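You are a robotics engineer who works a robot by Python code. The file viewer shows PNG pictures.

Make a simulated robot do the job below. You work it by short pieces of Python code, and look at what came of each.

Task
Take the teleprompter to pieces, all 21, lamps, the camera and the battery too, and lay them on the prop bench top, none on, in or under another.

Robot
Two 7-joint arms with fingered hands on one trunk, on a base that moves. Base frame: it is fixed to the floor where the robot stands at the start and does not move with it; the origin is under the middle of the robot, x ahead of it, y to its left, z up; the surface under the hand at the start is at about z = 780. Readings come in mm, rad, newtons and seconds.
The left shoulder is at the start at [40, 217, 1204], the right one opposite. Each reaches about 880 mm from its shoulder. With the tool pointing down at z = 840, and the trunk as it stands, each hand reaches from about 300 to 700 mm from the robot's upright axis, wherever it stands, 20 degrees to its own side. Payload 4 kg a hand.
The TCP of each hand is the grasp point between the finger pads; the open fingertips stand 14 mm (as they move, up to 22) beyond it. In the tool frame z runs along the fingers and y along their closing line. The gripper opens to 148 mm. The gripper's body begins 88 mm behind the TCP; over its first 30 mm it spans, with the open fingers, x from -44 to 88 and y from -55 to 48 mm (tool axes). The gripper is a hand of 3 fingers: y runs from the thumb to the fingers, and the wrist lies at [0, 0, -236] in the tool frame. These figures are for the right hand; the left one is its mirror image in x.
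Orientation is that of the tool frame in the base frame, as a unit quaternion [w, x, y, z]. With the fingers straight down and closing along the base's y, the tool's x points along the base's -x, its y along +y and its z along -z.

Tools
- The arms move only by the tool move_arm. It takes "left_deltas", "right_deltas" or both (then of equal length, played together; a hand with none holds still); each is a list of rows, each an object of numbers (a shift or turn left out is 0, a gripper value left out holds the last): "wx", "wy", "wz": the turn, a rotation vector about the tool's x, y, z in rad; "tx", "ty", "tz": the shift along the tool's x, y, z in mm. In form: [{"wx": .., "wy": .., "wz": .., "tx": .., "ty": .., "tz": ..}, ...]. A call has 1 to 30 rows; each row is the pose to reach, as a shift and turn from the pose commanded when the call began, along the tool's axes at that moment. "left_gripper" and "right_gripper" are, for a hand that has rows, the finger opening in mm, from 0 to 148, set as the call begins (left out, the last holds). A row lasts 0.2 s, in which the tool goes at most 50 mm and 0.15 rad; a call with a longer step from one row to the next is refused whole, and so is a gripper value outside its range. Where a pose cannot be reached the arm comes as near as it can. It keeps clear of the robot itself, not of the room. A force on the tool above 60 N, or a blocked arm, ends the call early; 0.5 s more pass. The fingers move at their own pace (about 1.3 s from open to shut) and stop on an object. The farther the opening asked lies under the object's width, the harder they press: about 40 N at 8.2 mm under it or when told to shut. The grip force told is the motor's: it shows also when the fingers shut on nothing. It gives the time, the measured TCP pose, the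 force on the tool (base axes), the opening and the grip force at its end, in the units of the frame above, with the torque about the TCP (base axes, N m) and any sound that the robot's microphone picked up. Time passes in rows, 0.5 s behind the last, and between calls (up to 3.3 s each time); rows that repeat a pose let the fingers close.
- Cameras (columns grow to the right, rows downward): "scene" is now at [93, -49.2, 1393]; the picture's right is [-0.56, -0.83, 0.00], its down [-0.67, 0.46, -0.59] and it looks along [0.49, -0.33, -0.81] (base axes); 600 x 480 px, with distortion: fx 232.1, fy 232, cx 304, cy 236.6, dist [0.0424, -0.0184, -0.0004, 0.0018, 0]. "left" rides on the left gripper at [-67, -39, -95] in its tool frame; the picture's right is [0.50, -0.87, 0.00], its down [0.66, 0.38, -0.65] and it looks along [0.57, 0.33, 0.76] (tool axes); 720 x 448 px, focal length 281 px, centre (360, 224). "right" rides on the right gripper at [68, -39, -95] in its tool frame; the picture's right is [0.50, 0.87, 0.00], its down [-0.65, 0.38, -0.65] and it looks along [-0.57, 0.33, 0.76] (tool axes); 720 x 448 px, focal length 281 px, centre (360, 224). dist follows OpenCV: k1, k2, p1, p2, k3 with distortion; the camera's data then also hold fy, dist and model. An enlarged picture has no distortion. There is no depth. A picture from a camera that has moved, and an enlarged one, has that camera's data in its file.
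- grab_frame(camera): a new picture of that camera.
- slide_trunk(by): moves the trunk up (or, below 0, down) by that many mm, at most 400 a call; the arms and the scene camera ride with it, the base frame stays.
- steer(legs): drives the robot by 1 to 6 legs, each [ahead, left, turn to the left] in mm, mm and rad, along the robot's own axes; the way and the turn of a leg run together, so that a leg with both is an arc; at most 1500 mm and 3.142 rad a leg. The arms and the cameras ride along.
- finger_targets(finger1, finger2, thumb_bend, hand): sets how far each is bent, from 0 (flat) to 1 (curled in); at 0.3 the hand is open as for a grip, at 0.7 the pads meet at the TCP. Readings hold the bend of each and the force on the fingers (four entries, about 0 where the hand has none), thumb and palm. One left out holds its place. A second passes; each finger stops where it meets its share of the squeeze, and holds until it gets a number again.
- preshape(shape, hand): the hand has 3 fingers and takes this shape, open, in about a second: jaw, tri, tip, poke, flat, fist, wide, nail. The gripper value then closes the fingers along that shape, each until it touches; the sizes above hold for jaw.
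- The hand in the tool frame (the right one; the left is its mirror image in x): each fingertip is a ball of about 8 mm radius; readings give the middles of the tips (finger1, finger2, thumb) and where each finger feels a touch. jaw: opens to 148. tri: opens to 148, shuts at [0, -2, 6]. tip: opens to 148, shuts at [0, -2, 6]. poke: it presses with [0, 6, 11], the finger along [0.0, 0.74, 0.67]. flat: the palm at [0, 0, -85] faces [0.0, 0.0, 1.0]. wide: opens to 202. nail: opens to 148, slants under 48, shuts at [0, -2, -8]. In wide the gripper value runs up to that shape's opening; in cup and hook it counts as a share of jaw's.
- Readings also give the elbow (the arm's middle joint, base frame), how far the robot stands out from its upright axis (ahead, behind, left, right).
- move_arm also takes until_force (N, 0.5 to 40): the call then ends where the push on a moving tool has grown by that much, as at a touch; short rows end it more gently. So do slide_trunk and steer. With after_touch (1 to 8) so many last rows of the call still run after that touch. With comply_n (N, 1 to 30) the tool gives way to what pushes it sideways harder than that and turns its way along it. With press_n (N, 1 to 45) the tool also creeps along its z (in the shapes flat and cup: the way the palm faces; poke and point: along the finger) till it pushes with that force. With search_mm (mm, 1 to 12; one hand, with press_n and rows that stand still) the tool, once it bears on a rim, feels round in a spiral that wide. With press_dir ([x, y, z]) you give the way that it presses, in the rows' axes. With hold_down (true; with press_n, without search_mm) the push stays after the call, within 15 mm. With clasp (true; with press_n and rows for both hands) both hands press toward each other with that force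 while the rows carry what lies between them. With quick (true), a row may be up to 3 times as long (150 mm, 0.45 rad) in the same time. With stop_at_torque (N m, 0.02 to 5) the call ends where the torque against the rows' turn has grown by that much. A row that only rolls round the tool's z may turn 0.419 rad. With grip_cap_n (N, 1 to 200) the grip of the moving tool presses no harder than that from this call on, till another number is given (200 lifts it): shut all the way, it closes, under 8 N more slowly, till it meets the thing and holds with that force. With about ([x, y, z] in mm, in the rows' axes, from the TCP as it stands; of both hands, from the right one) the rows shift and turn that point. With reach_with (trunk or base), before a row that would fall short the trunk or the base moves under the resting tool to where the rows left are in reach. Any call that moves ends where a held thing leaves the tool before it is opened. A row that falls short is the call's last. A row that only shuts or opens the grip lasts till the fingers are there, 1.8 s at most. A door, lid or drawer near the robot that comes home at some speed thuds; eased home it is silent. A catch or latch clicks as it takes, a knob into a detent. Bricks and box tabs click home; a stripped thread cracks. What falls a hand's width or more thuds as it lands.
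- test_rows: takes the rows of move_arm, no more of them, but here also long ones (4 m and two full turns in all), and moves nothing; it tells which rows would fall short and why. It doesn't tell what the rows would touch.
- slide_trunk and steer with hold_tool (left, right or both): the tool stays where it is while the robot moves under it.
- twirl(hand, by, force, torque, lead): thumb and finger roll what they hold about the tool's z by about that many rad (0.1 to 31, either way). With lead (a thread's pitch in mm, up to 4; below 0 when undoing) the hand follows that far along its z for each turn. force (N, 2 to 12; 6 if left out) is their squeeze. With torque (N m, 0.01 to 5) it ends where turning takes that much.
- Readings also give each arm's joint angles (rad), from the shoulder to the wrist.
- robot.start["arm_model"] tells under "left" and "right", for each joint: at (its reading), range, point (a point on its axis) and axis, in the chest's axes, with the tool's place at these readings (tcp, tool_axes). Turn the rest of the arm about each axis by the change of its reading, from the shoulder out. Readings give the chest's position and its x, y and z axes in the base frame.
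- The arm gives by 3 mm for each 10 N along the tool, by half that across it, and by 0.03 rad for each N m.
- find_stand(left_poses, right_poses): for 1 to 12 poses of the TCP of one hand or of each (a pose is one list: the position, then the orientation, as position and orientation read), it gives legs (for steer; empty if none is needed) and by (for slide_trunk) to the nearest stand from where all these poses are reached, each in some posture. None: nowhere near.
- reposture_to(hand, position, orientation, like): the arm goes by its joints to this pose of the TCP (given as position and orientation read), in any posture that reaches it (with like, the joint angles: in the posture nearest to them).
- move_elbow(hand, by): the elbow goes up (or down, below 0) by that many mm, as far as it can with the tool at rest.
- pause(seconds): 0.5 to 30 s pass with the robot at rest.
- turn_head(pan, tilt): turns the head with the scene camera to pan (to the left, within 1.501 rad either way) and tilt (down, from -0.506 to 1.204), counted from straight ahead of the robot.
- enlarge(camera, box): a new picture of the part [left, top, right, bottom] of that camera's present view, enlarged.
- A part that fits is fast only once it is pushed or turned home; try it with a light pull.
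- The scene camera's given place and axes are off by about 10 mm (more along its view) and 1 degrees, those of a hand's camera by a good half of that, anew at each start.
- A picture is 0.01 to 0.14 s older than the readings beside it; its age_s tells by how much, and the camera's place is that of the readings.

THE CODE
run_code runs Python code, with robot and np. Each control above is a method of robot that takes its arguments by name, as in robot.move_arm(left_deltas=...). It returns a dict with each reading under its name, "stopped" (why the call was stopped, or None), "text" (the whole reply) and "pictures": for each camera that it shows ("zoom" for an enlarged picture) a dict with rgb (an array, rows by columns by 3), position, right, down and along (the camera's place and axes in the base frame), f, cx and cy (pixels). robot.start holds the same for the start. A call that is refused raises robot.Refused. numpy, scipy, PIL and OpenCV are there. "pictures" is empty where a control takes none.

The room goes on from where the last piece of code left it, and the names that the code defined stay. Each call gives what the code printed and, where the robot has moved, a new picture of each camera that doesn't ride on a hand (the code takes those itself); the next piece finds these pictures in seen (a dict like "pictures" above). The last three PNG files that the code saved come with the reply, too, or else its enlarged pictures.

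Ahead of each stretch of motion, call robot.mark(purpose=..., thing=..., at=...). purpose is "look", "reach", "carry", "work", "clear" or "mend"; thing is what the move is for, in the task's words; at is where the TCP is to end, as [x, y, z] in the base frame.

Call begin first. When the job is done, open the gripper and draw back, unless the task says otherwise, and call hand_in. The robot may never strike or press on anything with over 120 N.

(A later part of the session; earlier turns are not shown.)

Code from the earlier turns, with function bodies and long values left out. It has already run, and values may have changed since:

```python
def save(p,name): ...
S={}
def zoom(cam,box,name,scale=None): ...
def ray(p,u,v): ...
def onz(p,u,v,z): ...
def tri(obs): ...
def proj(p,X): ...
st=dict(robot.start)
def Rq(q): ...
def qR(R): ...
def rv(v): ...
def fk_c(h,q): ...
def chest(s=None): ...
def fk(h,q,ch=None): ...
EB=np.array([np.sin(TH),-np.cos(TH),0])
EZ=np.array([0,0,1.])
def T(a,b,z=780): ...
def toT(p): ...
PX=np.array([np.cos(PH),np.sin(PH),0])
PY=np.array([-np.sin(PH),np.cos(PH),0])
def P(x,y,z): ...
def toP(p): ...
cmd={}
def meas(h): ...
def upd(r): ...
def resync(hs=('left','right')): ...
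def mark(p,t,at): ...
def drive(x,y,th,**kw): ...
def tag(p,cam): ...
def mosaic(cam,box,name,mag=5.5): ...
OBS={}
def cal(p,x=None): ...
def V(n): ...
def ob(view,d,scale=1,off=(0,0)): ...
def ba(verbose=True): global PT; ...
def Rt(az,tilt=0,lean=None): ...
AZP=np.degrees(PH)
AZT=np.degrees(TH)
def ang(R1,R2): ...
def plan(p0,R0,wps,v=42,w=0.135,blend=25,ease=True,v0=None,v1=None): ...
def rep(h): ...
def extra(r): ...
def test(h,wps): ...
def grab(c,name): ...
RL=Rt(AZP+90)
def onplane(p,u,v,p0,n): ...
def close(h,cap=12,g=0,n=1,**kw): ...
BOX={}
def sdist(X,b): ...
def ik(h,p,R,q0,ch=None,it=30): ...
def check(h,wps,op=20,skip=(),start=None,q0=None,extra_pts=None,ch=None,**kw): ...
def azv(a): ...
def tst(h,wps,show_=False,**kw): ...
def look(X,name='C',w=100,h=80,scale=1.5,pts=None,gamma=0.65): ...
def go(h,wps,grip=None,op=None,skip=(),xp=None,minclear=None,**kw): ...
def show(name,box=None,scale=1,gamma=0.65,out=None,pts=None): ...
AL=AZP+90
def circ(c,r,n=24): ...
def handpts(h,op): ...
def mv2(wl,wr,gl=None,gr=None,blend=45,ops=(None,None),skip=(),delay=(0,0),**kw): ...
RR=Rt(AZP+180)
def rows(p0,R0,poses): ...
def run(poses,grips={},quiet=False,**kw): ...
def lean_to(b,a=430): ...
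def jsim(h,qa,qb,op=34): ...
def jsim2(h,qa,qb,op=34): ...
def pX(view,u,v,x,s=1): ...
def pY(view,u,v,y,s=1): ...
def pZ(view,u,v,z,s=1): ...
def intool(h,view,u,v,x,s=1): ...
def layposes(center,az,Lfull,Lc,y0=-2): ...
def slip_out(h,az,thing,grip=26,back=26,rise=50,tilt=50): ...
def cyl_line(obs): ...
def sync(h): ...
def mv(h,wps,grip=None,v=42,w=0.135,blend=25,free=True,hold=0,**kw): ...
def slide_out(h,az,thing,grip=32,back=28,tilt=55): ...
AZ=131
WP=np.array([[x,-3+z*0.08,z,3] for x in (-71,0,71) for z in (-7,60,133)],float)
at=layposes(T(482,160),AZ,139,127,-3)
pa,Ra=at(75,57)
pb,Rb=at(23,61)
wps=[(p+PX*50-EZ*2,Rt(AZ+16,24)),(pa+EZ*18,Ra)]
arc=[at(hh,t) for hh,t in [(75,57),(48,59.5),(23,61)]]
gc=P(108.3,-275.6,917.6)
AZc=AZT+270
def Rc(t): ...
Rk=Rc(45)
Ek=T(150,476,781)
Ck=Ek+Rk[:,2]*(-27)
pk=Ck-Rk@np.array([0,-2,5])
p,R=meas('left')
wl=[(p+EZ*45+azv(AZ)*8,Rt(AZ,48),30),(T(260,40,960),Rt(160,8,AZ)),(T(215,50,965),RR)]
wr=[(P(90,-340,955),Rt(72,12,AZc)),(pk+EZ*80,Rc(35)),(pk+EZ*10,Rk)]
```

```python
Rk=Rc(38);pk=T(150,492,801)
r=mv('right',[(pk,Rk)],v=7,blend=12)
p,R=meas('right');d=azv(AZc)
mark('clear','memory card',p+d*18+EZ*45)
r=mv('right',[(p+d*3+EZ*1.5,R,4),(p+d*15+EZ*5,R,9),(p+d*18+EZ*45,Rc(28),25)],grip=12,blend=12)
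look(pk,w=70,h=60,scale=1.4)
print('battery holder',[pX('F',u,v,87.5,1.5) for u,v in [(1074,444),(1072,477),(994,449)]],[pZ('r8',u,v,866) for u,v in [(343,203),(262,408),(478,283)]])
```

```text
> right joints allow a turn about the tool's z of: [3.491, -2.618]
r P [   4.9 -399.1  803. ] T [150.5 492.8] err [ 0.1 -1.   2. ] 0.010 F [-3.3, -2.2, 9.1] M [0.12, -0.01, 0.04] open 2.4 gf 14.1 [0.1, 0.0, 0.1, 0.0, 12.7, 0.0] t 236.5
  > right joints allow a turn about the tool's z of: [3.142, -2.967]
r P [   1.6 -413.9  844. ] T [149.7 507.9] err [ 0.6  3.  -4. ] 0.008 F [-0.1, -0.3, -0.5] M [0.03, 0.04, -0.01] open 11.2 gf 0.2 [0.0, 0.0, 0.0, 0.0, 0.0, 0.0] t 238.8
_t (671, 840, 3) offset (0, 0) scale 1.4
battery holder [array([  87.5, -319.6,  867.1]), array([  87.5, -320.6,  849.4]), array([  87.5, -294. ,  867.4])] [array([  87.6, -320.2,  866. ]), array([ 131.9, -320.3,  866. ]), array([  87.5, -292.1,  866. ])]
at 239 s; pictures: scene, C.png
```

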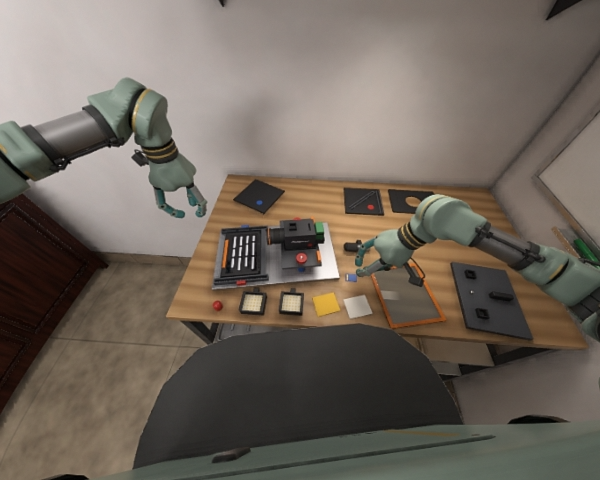

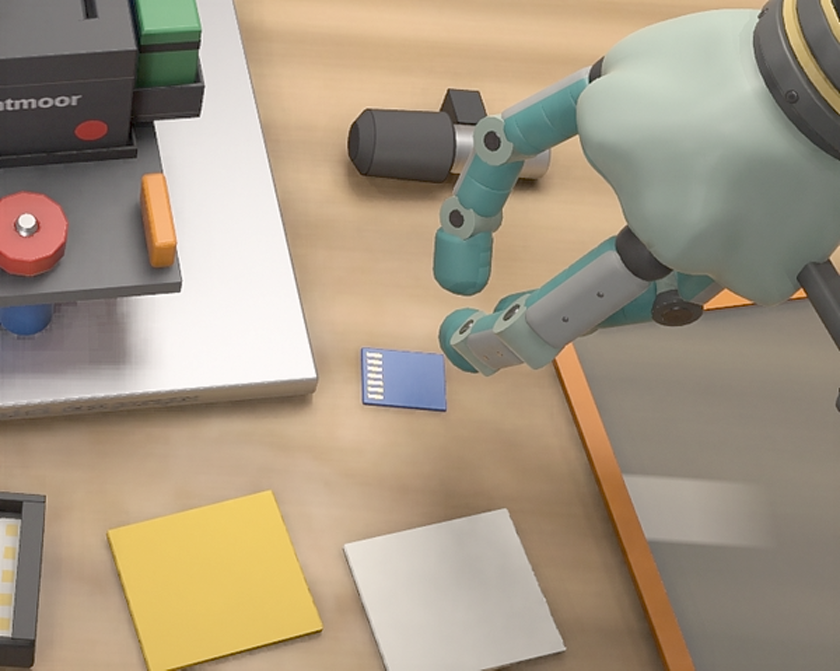

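```python
BOX['card']=('T',[136,468,780],[166,504,783])
BOX['camera']=('P',[79,-292,838],[138.5,-152,902]);BOX['batt']=('P',[89.5,-317,850],[128,-295.5,898.5]);BOX['holder']=('P',[87,-321,849],[132,-292,867])
RB=Rt(AL,20,AL+180);gB=P(108.8,-307.5,885)-RB@np.array([0,15.7,6])
wps=[(gB+EZ*30-PY*70-PX*30,RB),(gB+EZ*38-PY*8,RB)]
check('right',wps+[(gB,RB)],op=58,blend=20)
mark('reach','battery',gB)
r=go('right',wps,grip=58,blend=30)
r=mv('right',[(gB+EZ*10-PY*1,RB),(gB,RB)],v=16,blend=12)
look(gB,w=70,h=60,scale=1.4);grab('right','r3');show('r3',scale=1.2)
```

```text
7 rows; ik err 0.3 q [1.06, 0.54, -1.07, 1.55, 1.92, -1.8, -0.14] elbowT [  88.7  703.3 1067.6]
  batt 4 row 6 [32.0, 18.0, 6.0]
  camera 4 row 6 [32.0, 18.0, 6.0]
  holder 12 row 6 [-32.0, 18.0, 6.0]
  shelf 19 row 6 [32.0, 18.0, 6.0]
6 rows; ik err 0.1 q [1.14, 0.57, -1.08, 1.58, 2.01, -1.85, -0.08] elbowT [  95.6  712.2 1091.8]
  batt 17 row 4 [-32.0, 18.0, 6.0]
  camera 21 row 5 [32.0, 18.0, 6.0]
  > right joints allow a turn about the tool's z of: [3.84, -3.316]
r P [ 109.6 -332.6  923. ] T [242.4 409.6] err [ 0.7 -0.5 -0.3] 0.004 F [-0.3, -0.5, 1.2] M [0.01, -0.03, 0.0] open 57.2 gf 0.1 [0.0, 0.1, 0.0, 0.0, 0.0, 0.0] t 241.2
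  q [1.145, 0.572, -1.084, 1.606, 2.011, -1.857, -0.061] elbowT [  92.8  712.2 1092.3]
  > right joints allow a turn about the tool's z of: [3.316, -2.967]
r P [ 105.7 -324.9  885.6] T [237.2 402.6] err [-3.2  0.3  0.3] 0.004 F [-0.3, -0.1, 0.0] M [0.01, -0.01, -0.02] open 57.2 gf 0.1 [0.0, 0.0, 0.1, 0.0, 0.1, 0.0] t 242.6
_t (669, 840, 3) offset (0, 0) scale 1.4
_t (538, 864, 3) offset (0, 0) scale 1.2
at 243 s; pictures: scene, C.png, r3.png
```

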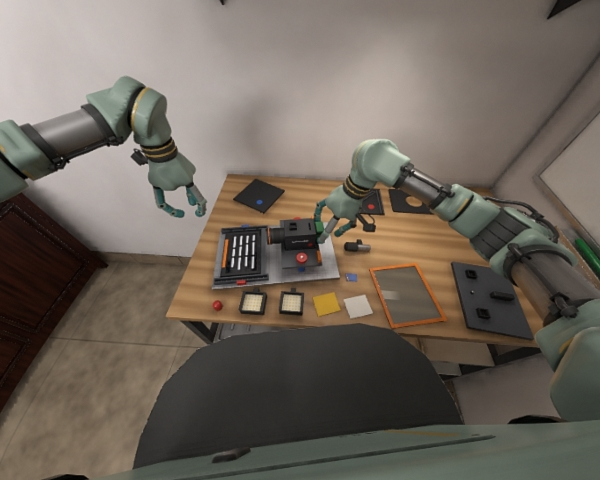

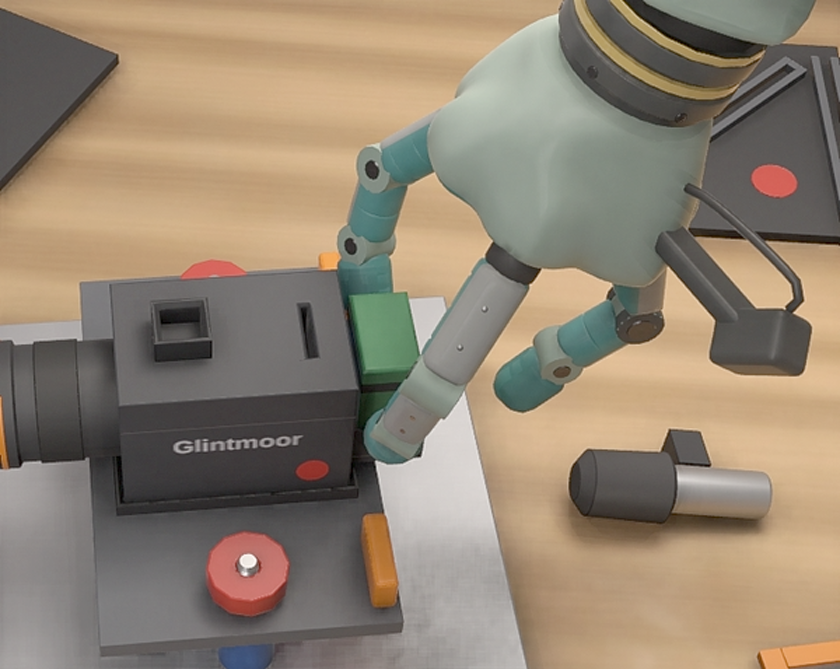

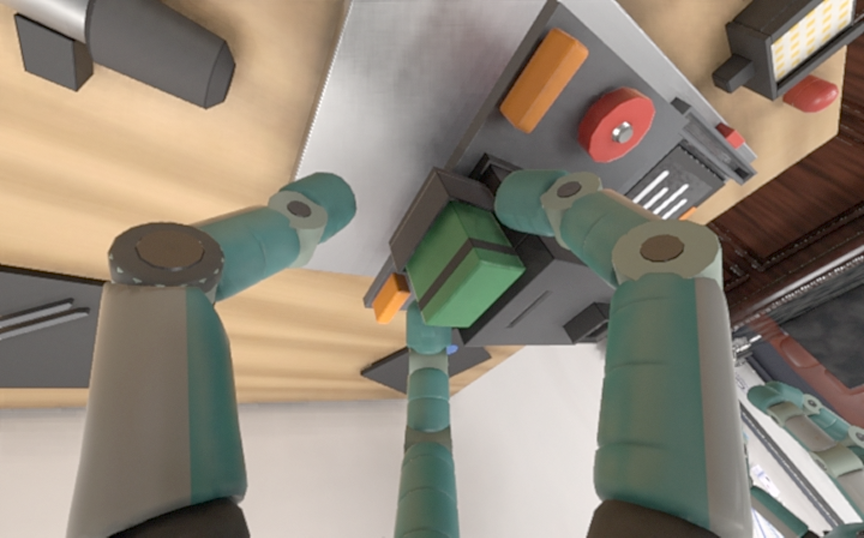

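```python
sync('right')
r=run({'right':[(gB+PY*0.5,RB)]*8},{'right':0},grip_cap_n=18);print(st['right_fingertips'],st['right_touch'])
mark('carry','battery',T(365,470,815))
p,R=cmd['right']
r=mv('right',[(p+EZ*12,R,6),(p+EZ*34,R,14)],free=False,until_force=14,blend=12)
print(st['right_fingertips'],st['right_touch'])
look(gB,w=70,h=60,scale=1.4);grab('right','r3');show('r3',scale=1.2)
```

```text
> right joints allow a turn about the tool's z of: [3.316, -2.967]
r P [ 109.9 -323.4  885.9] T [241.1 400.4] err [1.2 0.1 0.6] 0.004 F [-0.3, 0.5, -0.4] M [0.0, 0.01, -0.04] open 20.3 gf 13.7 [0.9, 1.2, 0.0, 0.0, 0.0, 0.0] t 244.8
[[27.0, 14.5, 6.1], [-25.8, 15.1, 6.5], [-0.8, -5.6, 5.7]] [[19.0, 15.2, 6.4], [-18.6, 14.5, 5.9], None]
  > right joints allow a turn about the tool's z of: [3.84, -3.316]
  > heard: pop
r P [ 109.7 -324.4  918.4] T [241.1 401.5] err [ 0.7 -0.8 -0.9] 0.004 F [-0.3, -0.4, -2.2] M [0.0, 0.02, 0.03] open 20.2 gf 18.4 [14.9, 15.0, 0.1, 0.0, 10.4, 0.0] t 247.0
[[24.0, 12.0, 5.2], [-24.1, 11.9, 4.5], [-0.3, -1.3, 2.5]] [[19.1, 11.8, 5.5], [-18.2, 11.4, 5.3], [-0.4, 3.7, 4.6]]
_t (669, 840, 3) offset (0, 0) scale 1.4
_t (538, 864, 3) offset (0, 0) scale 1.2
at 247 s; pictures: scene, C.png, r3.png
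```

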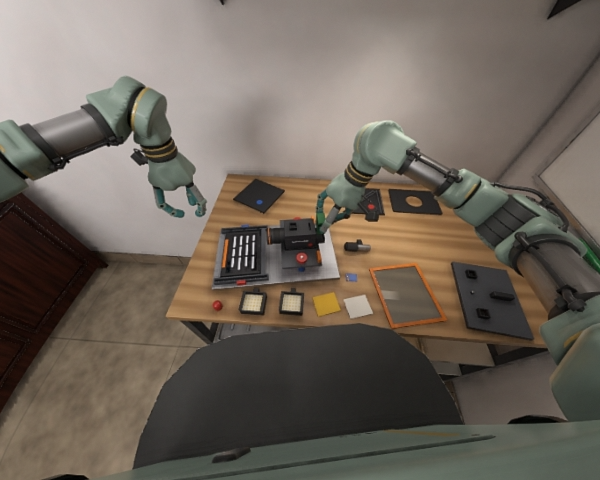

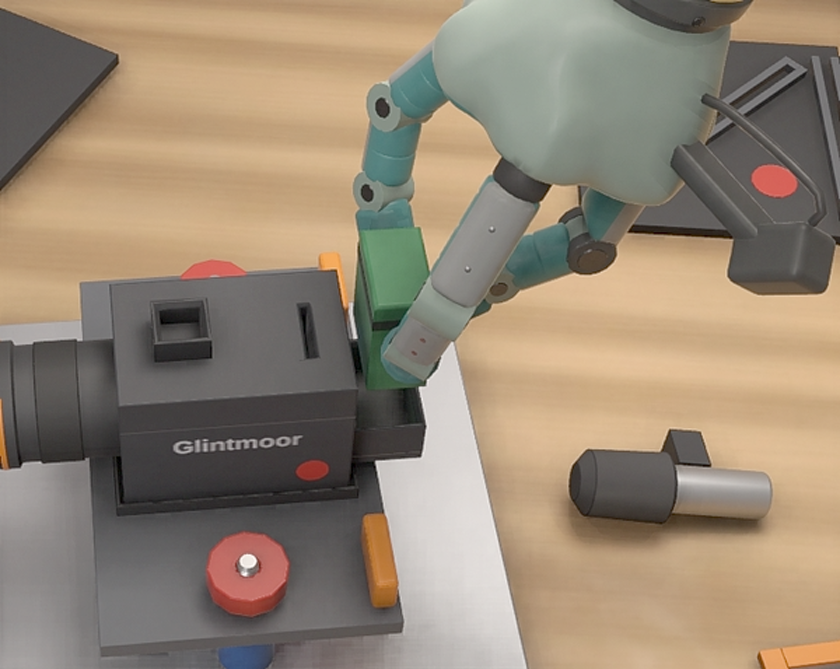

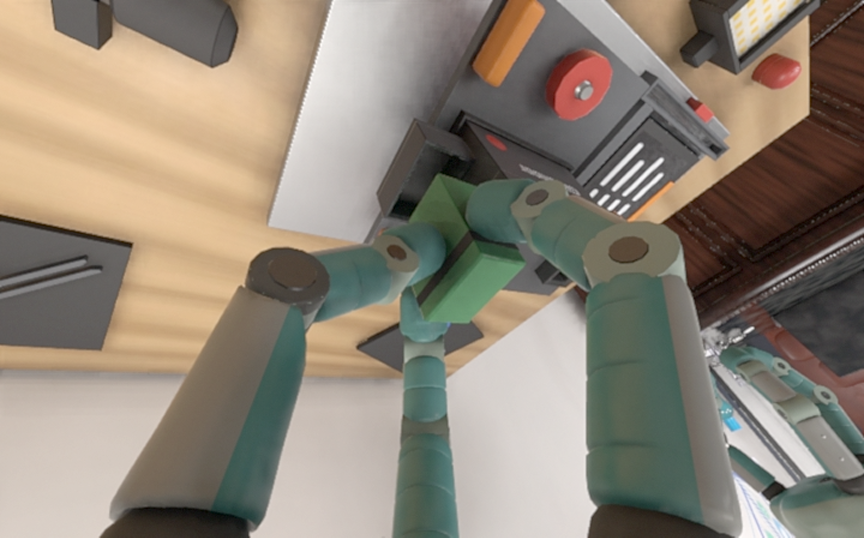

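```python
print([pX('C',u,v,90.4,1.4) for u,v in [(374,310),(369,387),(425,385)]])
del BOX['batt']
p,R=meas('right');BP=np.array([np.r_[R.T@(P(x,y,z)-p),0] for x in (90,129) for y in (-296,-318) for z in (884,931)])
Rq_=Rt(AZT+90,20,AZT+270);tp=T(365,482,813)
wps=[(P(140,-380,925),RB),(tp+EZ*70,Rq_),(tp+EZ*10,Rq_)]
r=go('right',wps,op=[0,40,40],xp=BP,blend=40)
r=mv('right',[(tp-EZ*6,Rq_)],v=5,blend=10,until_force=3)
print(meas('right')[0][2],st['right_fingertips'])
look(tp,w=70,h=60,scale=1.4);grab('right','r3');show('r3',scale=1.2)
```

```text
[array([  90.4, -297. ,  932.1]), array([  90.4, -298.1,  889.8]), array([  90.4, -318.7,  888.7])]
8 rows; ik err 0.1 q [1.1, 0.41, -0.96, 0.8, 1.81, -1.67, -0.66] elbowT [ 103.3  657.5 1069.4]
  camera 8 row 0 [-19.0, 15.0, 42.0]
  table 9 row 7 [-19.0, -6.0, 35.0]
  holder 18 row 0 [-19.0, -6.0, 35.0]
  wn 24 row 7 [-19.0, -6.0, 35.0]
  shelf 27 row 0 [-19.0, 15.0, 42.0]
  > right joints allow a turn about the tool's z of: [3.665, -2.269]
r P [ 221.5 -423.8  823.3] T [368.  480.5] err [3.4 0.  0.3] 0.002 F [0.2, 0.8, -1.2] M [0.02, 0.01, -0.01] open 20.7 gf 17.9 [17.2, 17.3, 0.0, 0.0, 7.8, 0.0] t 249.8
  q [1.101, 0.419, -0.972, 0.836, 1.815, -1.672, -0.635] elbowT [ 101.7  664.1 1069.8]
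  > right joints allow a turn about the tool's z of: [3.665, -2.269]
  > stopped in row 4 (right hand): the force on the tool changed by as much as was asked; the commanded pose now lies on the row's line, as far along as the tool got
r P [ 218.1 -425.5  811.4] T [365.  482.8] err [-0.3 -0.8  4.4] 0.002 F [-0.1, 0.1, 0.1] M [-0.02, 0.0, -0.01] open 20.4 gf 19.0 [17.8, 18.0, 0.0, 0.0, 7.9, 0.1] t 251.4
811.4 [[23.1, 12.5, 5.3], [-24.1, 11.9, 4.5], [-0.3, -1.3, 2.5]]
_t (669, 840, 3) offset (0, 0) scale 1.4
_t (538, 864, 3) offset (0, 0) scale 1.2
at 251 s; pictures: scene, C.png, r3.png
```

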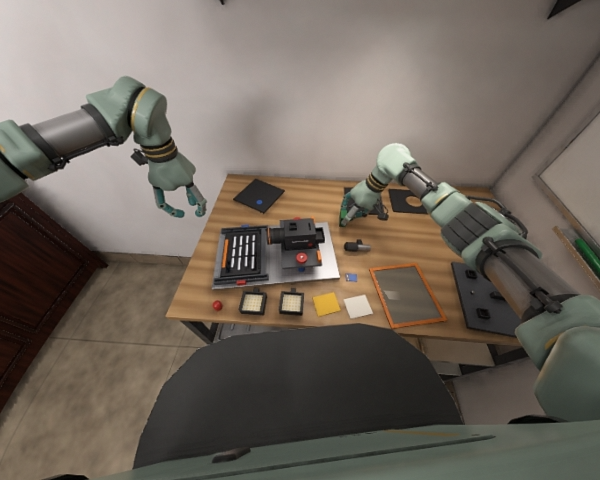

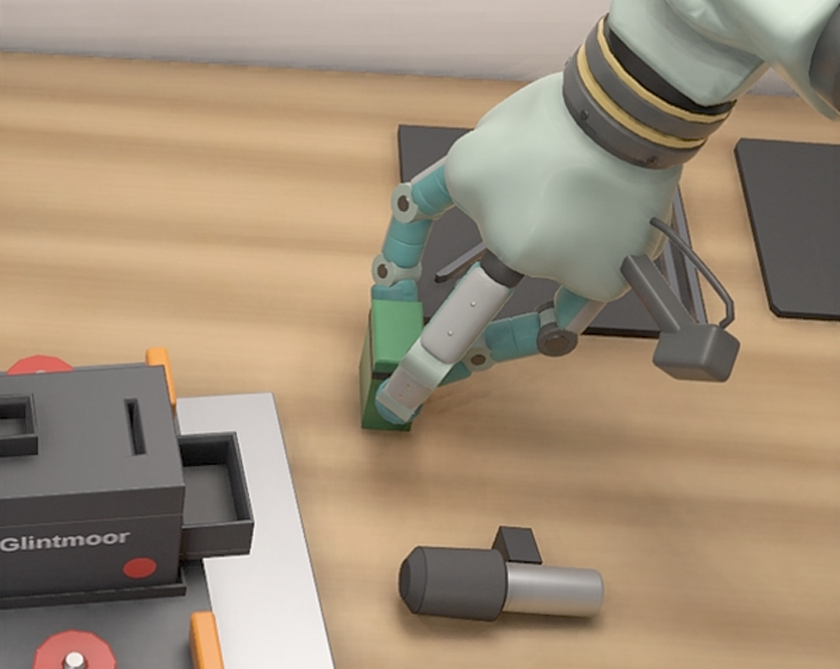

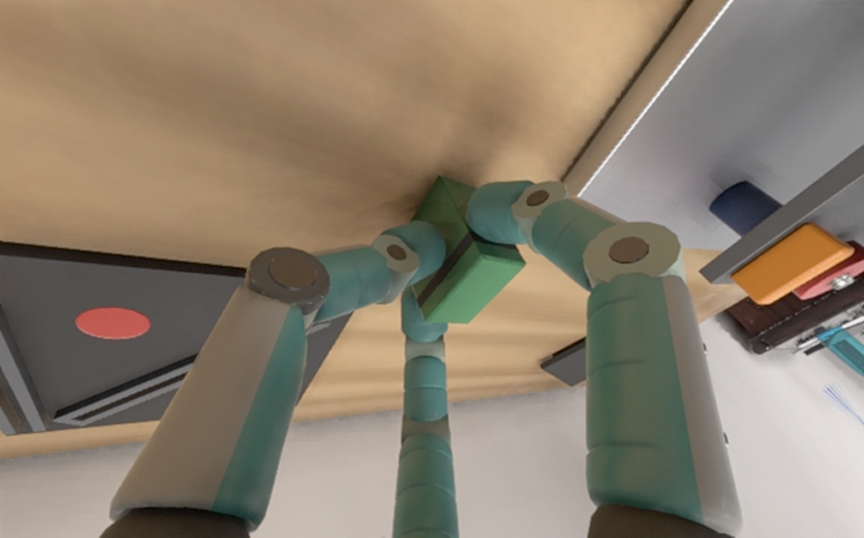

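```python
p,R=meas('right')
mark('clear','battery',p+EZ*70)
r=run({'right':[cmd['right']]},{'right':58})
BOX['batt']=('T',[344,450,780],[386,476,826])
r=mv('right',[(p+EZ*45+EB*8,R,25)])
gk=P(109,-254,892)
mark('reach','camera',gk)
wps=[(P(170,-380,945),Rt(70,10,AZc)),(gk+EZ*62,RL),(gk+EZ*40,RL)]
check('right',wps+[(gk,RL)],op=90,blend=30)
r=go('right',wps,grip=90,blend=35)
grab('right','r3');show('r3',scale=1.2,pts=[P(x,y,901) for x in (80,138) for y in (-207.5,-292)])
look(T(365,470,800),w=70,h=60,scale=1.2)
```

```text
> right joints allow a turn about the tool's z of: [3.665, -2.269]
r P [ 218.  -425.4  811.2] T [364.8 482.7] err [-0.1  0.2 -0.2] 0.000 F [0.7, 0.1, 0.4] M [-0.03, -0.01, 0.01] open 59.9 gf 0.0 [0.0, 0.0, 0.0, 0.0, 0.0, 0.0] t 253.0
  > right joints allow a turn about the tool's z of: [3.665, -2.443]
r P [ 216.1 -433.4  855. ] T [364.4 490.9] err [-0.6  0.2 -1.4] 0.000 F [-0.4, 0.6, 1.0] M [-0.01, 0.01, 0.02] open 59.7 gf 0.1 [0.0, 0.0, 0.0, 0.0, 0.0, 0.1] t 254.3
10 rows; ik err 0.1 q [1.27, 0.25, -1.34, 1.42, 1.95, -2.05, 0.24] elbowT [ 124.4  591.  1109.5]
  camera 6 row 8 [0.0, -53.0, 6.0]
  holder 10 row 9 [0.0, -53.0, 6.0]
  shelf 19 row 9 [46.0, 26.0, 6.0]
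  shoe 25 row 8 [-46.0, 26.0, 6.0]
9 rows; ik err 0.1 q [1.35, 0.25, -1.35, 1.44, 2.05, -2.1, 0.3] elbowT [ 131.7  592.8 1139.1]
  camera 19 row 8 [0.0, -53.0, 6.0]
  shoe 27 row 8 [-46.0, 26.0, 6.0]
  > right joints allow a turn about the tool's z of: [3.316, -3.665]
r P [ 107.9 -256.   933.6] T [227.7 334.4] err [-1.6 -1.6  1.6] 0.004 F [0.9, 0.0, -0.2] M [-0.01, -0.01, 0.02] open 88.6 gf 0.0 [0.0, 0.0, 0.0, 0.0, 0.1, 0.0] t 257.2
  q [1.377, 0.265, -1.382, 1.47, 2.063, -2.072, 0.304] elbowT [ 133.3  597.1 1146.4]
_t (538, 864, 3) offset (0, 0) scale 1.2
_t (575, 720, 3) offset (0, 0) scale 1.2
at 257 s; pictures: scene, r3.png, C.png
```

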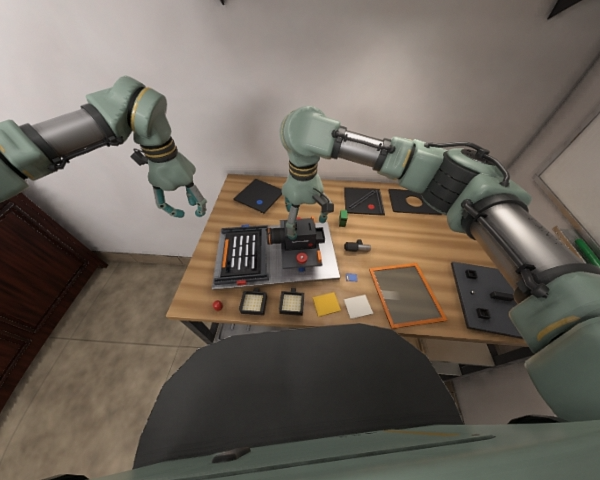

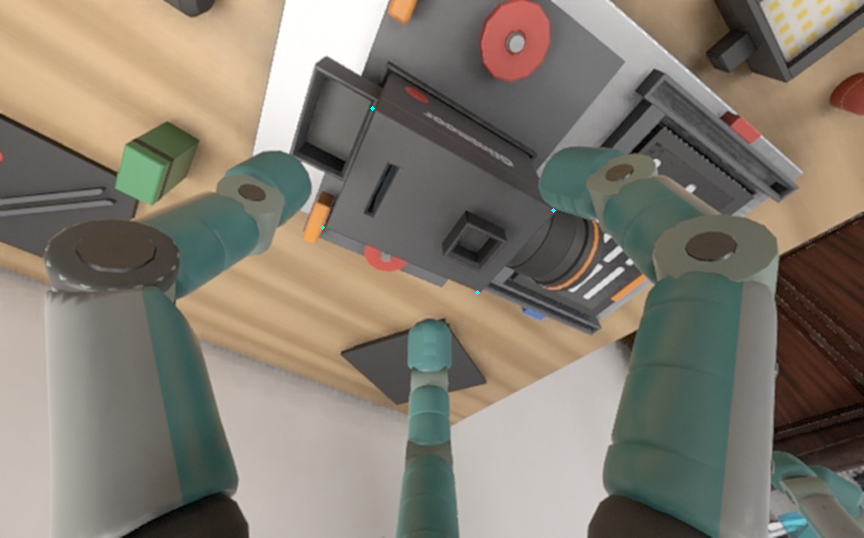

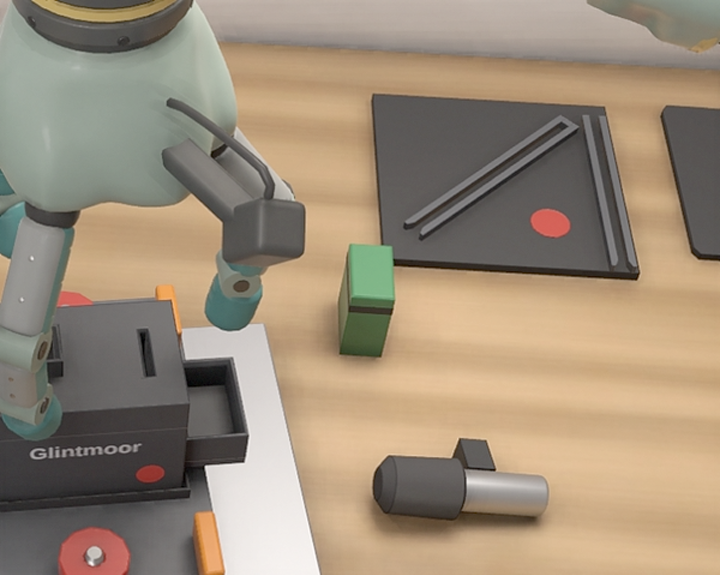

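```python
gk=P(109.3,-253,890)
r=mv('right',[(gk,RL)],v=20)
r=close('right',30,n=3)
mark('carry','camera',T(290,880,833))
p,R=cmd['right']
r=mv('right',[(p+EZ*10,R,5),(p+EZ*34,R,14)],free=False,until_force=22,blend=12)
print(st['right_fingertips'],st['right_touch'])
look(P(109,-240,880),w=90,h=70,scale=1.5,gamma=0.55);grab('right','r3');show('r3',scale=1.2)
```

```text
> right joints allow a turn about the tool's z of: [3.316, -3.491]
r P [ 110.5 -251.4  890. ] T [229.5 329.4] err [1.5 1.2 0. ] 0.003 F [-0.6, -0.1, -0.9] M [-0.02, -0.01, -0.01] open 88.6 gf 0.1 [0.0, 0.0, 0.0, 0.0, 0.1, 0.0] t 258.5
  > right joints allow a turn about the tool's z of: [3.316, -3.491]
r P [ 110.1 -252.7  888.8] T [229.3 330.7] err [ 0.8  0.1 -1.2] 0.005 F [0.0, -1.1, 0.7] M [0.04, -0.01, 0.03] open 67.5 gf 29.8 [21.3, 20.9, 0.1, 0.2, 24.0, 0.1] t 260.2
  tips [[35.3, 18.3, 5.2], [-33.4, 18.3, 5.1], [0.3, -44.5, 4.4]] [0.53, 0.54, 0.5]
  > right joints allow a turn about the tool's z of: [3.316, -3.665]
  > heard: pop
r P [ 108.8 -251.2  921.2] T [227.9 329.4] err [ 0.   1.9 -2.8] 0.005 F [0.3, 0.1, -3.7] M [-0.09, -0.01, 0.01] open 67.0 gf 30.3 [24.5, 24.8, 0.1, 0.1, 25.1, 0.1] t 262.2
[[33.4, 19.5, 4.4], [-33.4, 18.3, 5.1], [0.2, -43.2, 4.0]] [[30.5, 19.5, 5.1], [-27.7, 17.6, 4.6], [-0.2, -38.4, 5.0]]
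_t (718, 900, 3) offset (0, 0) scale 1.5
_t (538, 864, 3) offset (0, 0) scale 1.2
at 262 s; pictures: scene, C.png, r3.png
```

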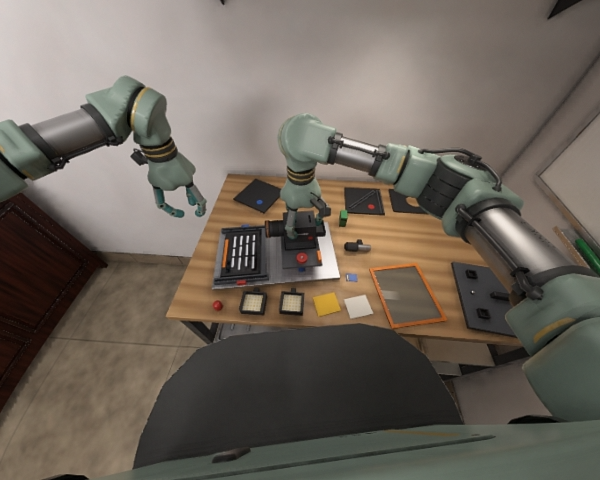

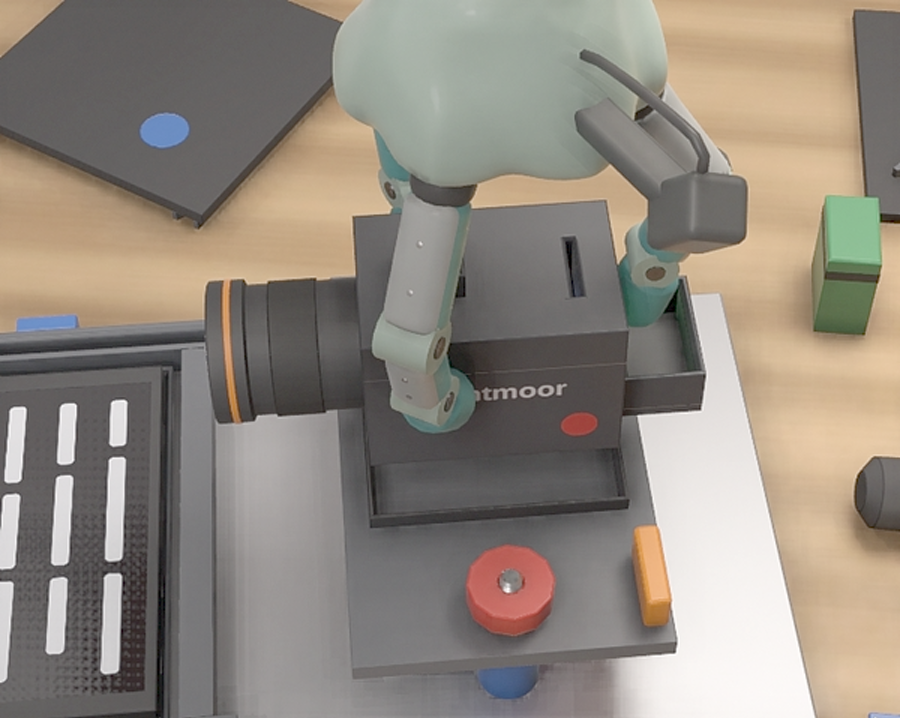

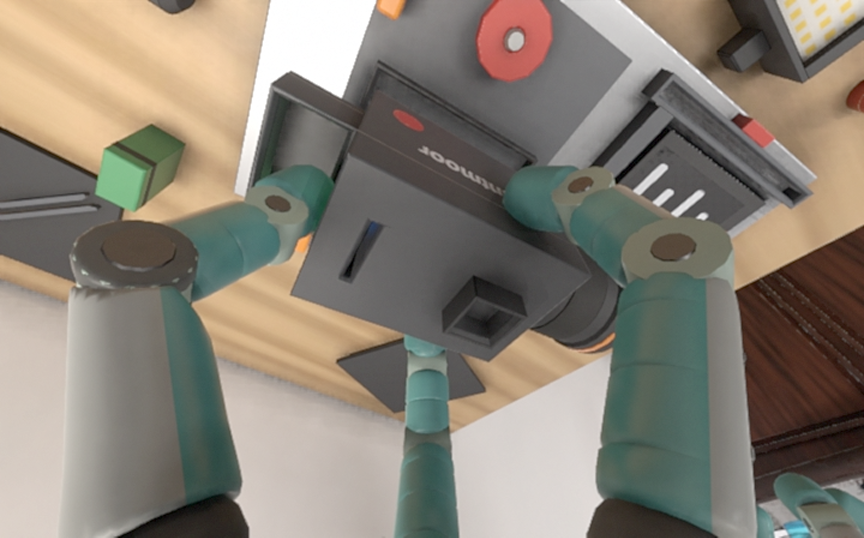

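```python
for k in ('camera','shoe','holder'): BOX.pop(k)
CP=np.array([[x,y,51,0] for x in (-29,29) for y in (-39,45)]+[[0,90,18,25],[-22,-68,40,0],[22,-68,40,0]],float)
Rk=Rt(AZT);tp=T(300,885,831)
wps=[(P(105,-380,945),Rt(65)),(T(270,720,935),Rt(10)),(tp+EZ*55,Rk),(tp+EZ*10,Rk)]
mark('carry','camera',tp)
r=go('right',wps,op=68,xp=CP,blend=50,v=36)
r=mv('right',[(tp-EZ*7,Rk)],v=5,blend=10,until_force=7)
p,R=meas('right');print(p[2],st['right_fingertips'])
look(tp,w=90,h=70,scale=1.3,name='E')
mosaic('scene',[205,205,345,295],'F',6);show('F',scale=1.5,gamma=0.5)
```

```text
20 rows; ik err 0.1 q [1.17, 0.98, -1.27, 0.76, 1.95, -1.66, 0.43] elbowT [  30.4  835.9 1131.5]
  roof 9 row 18 [-22.0, -68.0, 40.0]
  table 10 row 19 [-29.0, -39.0, 51.0]
  shelf 16 row 0 [-29.0, -39.0, 51.0]
  > right joints allow a turn about the tool's z of: [2.618, -3.491]
r P [  86.3 -810.7  842.9] T [300.2 884.7] err [0.3 0.2 1.9] 0.005 F [-0.8, -0.2, -4.5] M [0.05, 0.1, 0.01] open 65.5 gf 29.2 [27.6, 28.1, 0.0, 0.0, 22.7, 0.0] t 266.7
  q [1.161, 0.998, -1.257, 0.813, 1.941, -1.674, 0.468] elbowT [  23.2  847.8 1129.7]
  > right joints allow a turn about the tool's z of: [2.618, -3.316]
  > stopped in row 5 (right hand): the force on the tool changed by as much as was asked; the commanded pose now lies on the row's line, as far along as the tool got
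r P [  88.9 -813.8  827.7] T [303.3 887.3] err [ 2.  -3.5  3.7] 0.007 F [0.3, 0.2, -0.9] M [-0.04, -0.07, 0.01] open 65.6 gf 29.5 [28.8, 28.8, 0.0, 0.0, 21.1, 0.1] t 268.6
827.7 [[34.1, 20.2, 4.7], [-32.0, 19.2, 4.7], [0.1, -41.4, 5.3]]
_t (623, 780, 3) offset (0, 0) scale 1.3
_t (807, 1257, 3) offset (0, 0) scale 1.5
at 269 s; pictures: scene, E.png, F.png
```

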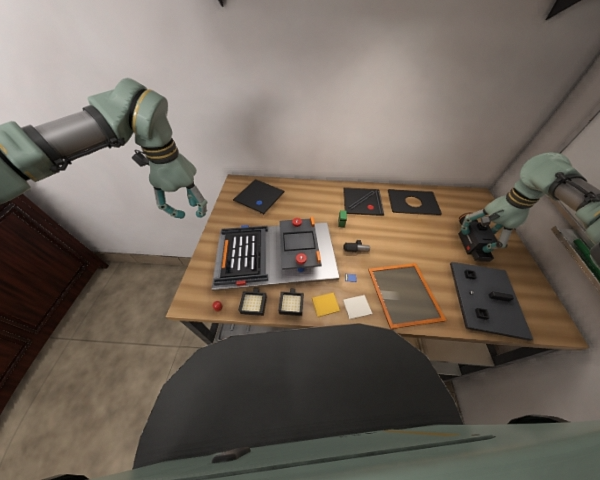

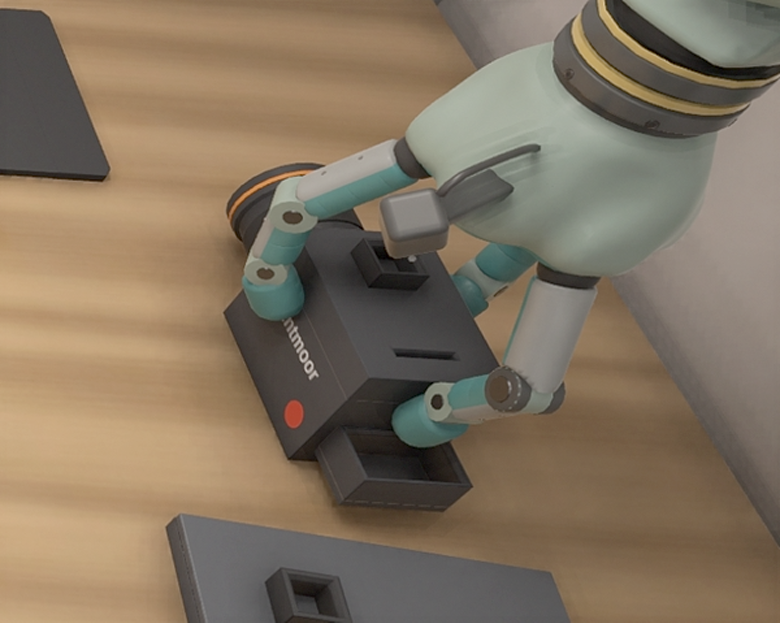

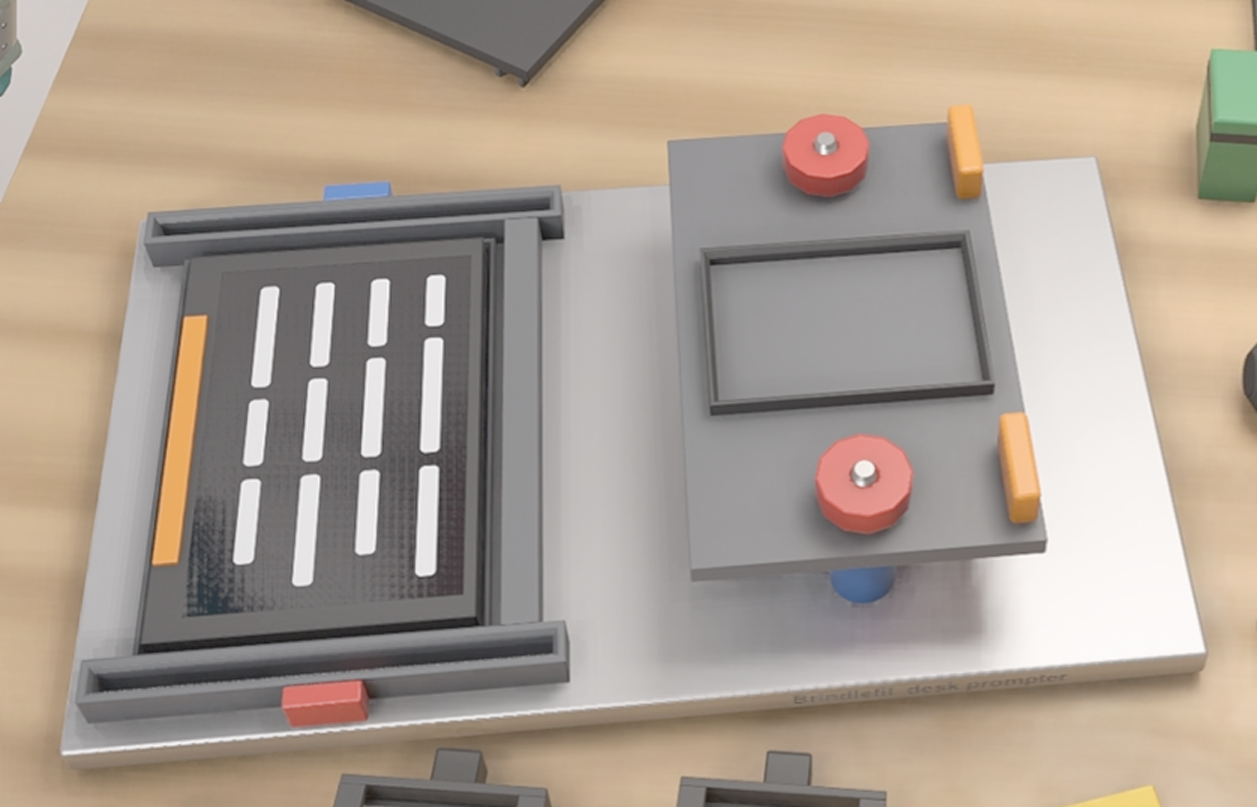

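```python
p,R=meas('right')
mark('clear','camera',p+EZ*70)
r=robot.preshape(shape='tip',hand='right');upd(r);print(st['right_fingertips'],st['right_opening'],r['stopped'])
r=mv('right',[(p+EZ*58-EB*8,Rk,32)])
BOX['camera']=('T',[233,855,780],[405,919,857]);BOX['shelf']=('P',[21,-305,793],[197,-195,838])
BOX['tabn']=('P',[27,-303,838],[62,-294,854]);BOX['tabf']=('P',[156,-303,838],[191,-294,854]);BOX['seat']=('P',[76,-295,838],[142,-204,843])
RN=Rt(AZP);gn=P(41.3,-249.4,852.5)
mark('reach','near thumb nut',gn)
r=go('right',[(T(230,640,925),Rt(-20)),(gn+EZ*55-PY*25,RN),(gn+EZ*30,RN)],grip=42,blend=40)
print(st['right_fingertips'])
pts=circ(P(41.3,-249.4,849.5),15)+circ(P(41.3,-249.4,837.5),15)+[P(41.3,-249.4,855.4)]
mosaic('right',[280,90,440,230],'r9',5);show('r9',scale=1.2,pts=pts);look(T(300,885,800),w=90,h=70,scale=1.1,name='E')
```

```text
[[67.1, 38.9, 7.1], [-68.5, 39.0, 7.5], [0.4, -79.5, 7.2]] 138.1 None
  > right joints allow a turn about the tool's z of: [2.443, -3.665]
r P [  90.5 -801.1  889.7] T [302.7 874.6] err [1.5 4.6 4. ] 0.007 F [-0.1, 0.1, -0.5] M [0.0, 0.0, 0.01] open 147.7 gf 0.2 [0.1, 0.0, 0.0, 0.0, 0.0, 0.0] t 271.9
16 rows; ik err 0.1 q [1.34, 0.32, -1.55, 1.71, 1.94, -1.88, 1.99] elbowT [ 129.1  616.4 1131.8]
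  camera 15 row 0 [0.0, -29.0, 6.0]
  tabn 21 row 15 [-25.0, 14.0, 6.0]
  shelf 29 row 15 [25.0, 14.0, 6.0]
  > right joints allow a turn about the tool's z of: [1.571, -5.411]
r P [  42.4 -249.2  880.2] T [162.1 338.7] err [ 1.1 -0.1 -2.3] 0.005 F [0.8, 0.2, 0.6] M [-0.01, 0.01, -0.03] open 42.8 gf 0.0 [0.0, 0.1, 0.0, 0.0, 0.1, 0.1] t 275.8
  q [1.367, 0.314, -1.585, 1.712, 1.951, -1.845, 1.986] elbowT [ 130.2  615.6 1139.3]
[[25.1, 14.3, 5.8], [-24.9, 14.2, 6.3], [-1.0, -29.3, 6.4]]
_t (839, 961, 3) offset (0, 0) scale 1.2
_t (527, 659, 3) offset (0, 0) scale 1.1
at 276 s; pictures: scene, r9.png, E.png
```

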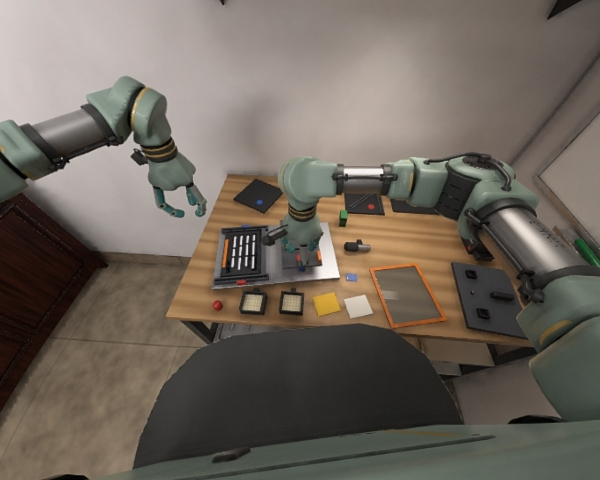

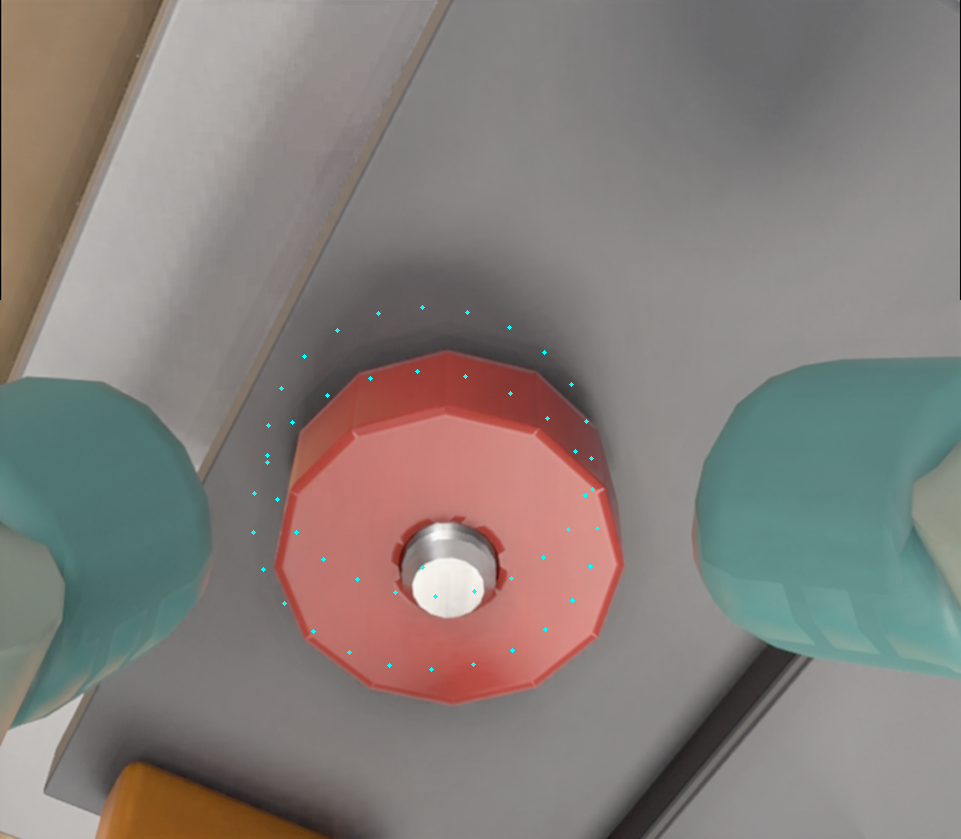

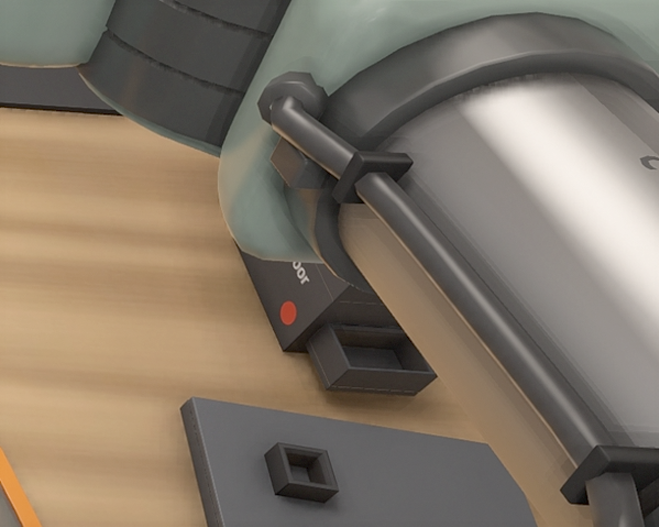

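```python
ob('r9',dict(stud_n=(448,588),nut_n=(450,558),sh_nr=(46,793)),1.2);ob('r8',dict(nut_n=(790,144)));ob('r5',dict(nut_n=(708,411),nut_f=(163,70)));ob('F',dict(nut_n=(864,479),stud_n=(864,469),stud_f=(826,139),nut_f=(826,149),sh_nl=(691,571),sh_nr=(1046,540),sh_fl=(668,141),pl_nl=(62,753),pl_nr=(1206,653),pl_fr=(1095,158)),1.5)
S['F1']=S['F']
for k in OBS:
    if 'F' in OBS[k]: OBS[k]['F1']=OBS[k].pop('F')
ob('r5',dict(sh_fl=(20,272)));ob('l14',dict(stud_f=(948,952),sh_fl=(950,822),pl_fl=(795,242)))
ba(False)
for k in 'stud_n nut_n stud_f nut_f sh_nl sh_nr sh_fl pl_nl pl_fl pl_nr'.split(): print(k,toP(PT[k]),end='; ')
print()
for z in (849,851,853): print(z,pZ('r9',450,558,z,1.2),np.linalg.norm(pZ('r9',277,566,z,1.2)-pZ('r9',622,564,z,1.2)),pZ('r9',447,411,z,1.2),pZ('r9',447,351,z-12,1.2))
```

```text
scene [-15.9   1.8  15.3] [0.03, 0.91, -0.54]
left [-2.1  2.2  1.6] [-0.11, -0.2, 0.26]
right [ 3.2 -1.4  0.3] [-0.45, -0.31, 0.48]
rms 0.81 [(np.float64(2.4), 'roof_fr', 'r0'), (np.float64(2.3), 'wh_n', 'B'), (np.float64(2.0), 'nut_n', 'r9'), (np.float64(1.9), 'roof_nr', 'A')]
stud_n [  41.7 -249.6  855.9]; nut_n [  41.6 -250.1  851.4]; stud_f [ 176.9 -249.1  855.2]; nut_f [ 177.6 -249.9  850.6]; sh_nl [  22.  -195.4  837.4]; sh_nr [  23.  -304.6  837.7]; sh_fl [ 195.9 -194.6  839.1]; pl_nl [  0.7   1.  794.3]; pl_fl [215.5   1.1 794.1]; pl_nr [   2.5 -356.8  793.7]; 
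849 [  44.2 -251.   849. ] 30.50371583690131 [  37.1 -238.6  849. ] [  37.2 -239.2  837. ]
851 [  43.6 -249.8  851. ] 30.018080759708706 [  36.7 -237.6  851. ] [  36.8 -238.3  839. ]
853 [  43.  -248.7  853. ] 29.532445682516006 [  36.2 -236.7  853. ] [  36.3 -237.4  841. ]
at 276 s; pictures: none, as the robot has not moved
```

```python
gn=P(42.6,-249.6,853.3)
r=mv('right',[(gn,RN)],v=14,blend=12)
mosaic('right',[290,150,430,270],'n0',5)
mark('work','near thumb nut',gn+EZ*2)
r=robot.twirl(hand='right',by=-6.3,force=8,lead=-1.25);upd(r);extra(r);resync(['right']);rep('right');print(st['right_fingertips'],st['right_joint angles'])
mosaic('right',[290,150,430,270],'n1',5);show('n0');show('n1')
```

```text
> right joints allow a turn about the tool's z of: [1.047, -5.236]
r P [  39.7 -249.8  855.4] T [159.4 339.8] err [-2.9  0.6  2.1] 0.009 F [0.3, 0.6, 3.5] M [0.03, -0.07, 0.03] open 43.0 gf 0.1 [2.8, 0.4, 0.1, 0.0, 0.1, 0.0] t 276.9
  > fingers rolled: -6.301
  > strokes: 5
r P [  40.9 -250.7  860.2] T [160.8 340.4] err [0. 0. 0.] 0.000 F [0.4, 0.0, -0.3] M [-0.01, 0.02, -0.02] open 126.2 gf 0.1 [0.0, 0.1, 0.0, 0.1, 0.1, 0.0] t 334.1
[[61.3, 34.9, 6.1], [-61.7, 35.5, 6.1], [0.2, -70.7, 6.5]] [1.253, 0.312, -1.499, 1.682, 1.906, -1.92, -1.279]
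_t (600, 741, 3) offset (0, 0) scale 1
_t (600, 741, 3) offset (0, 0) scale 1
at 334 s; pictures: scene, n0.png, n1.png
```

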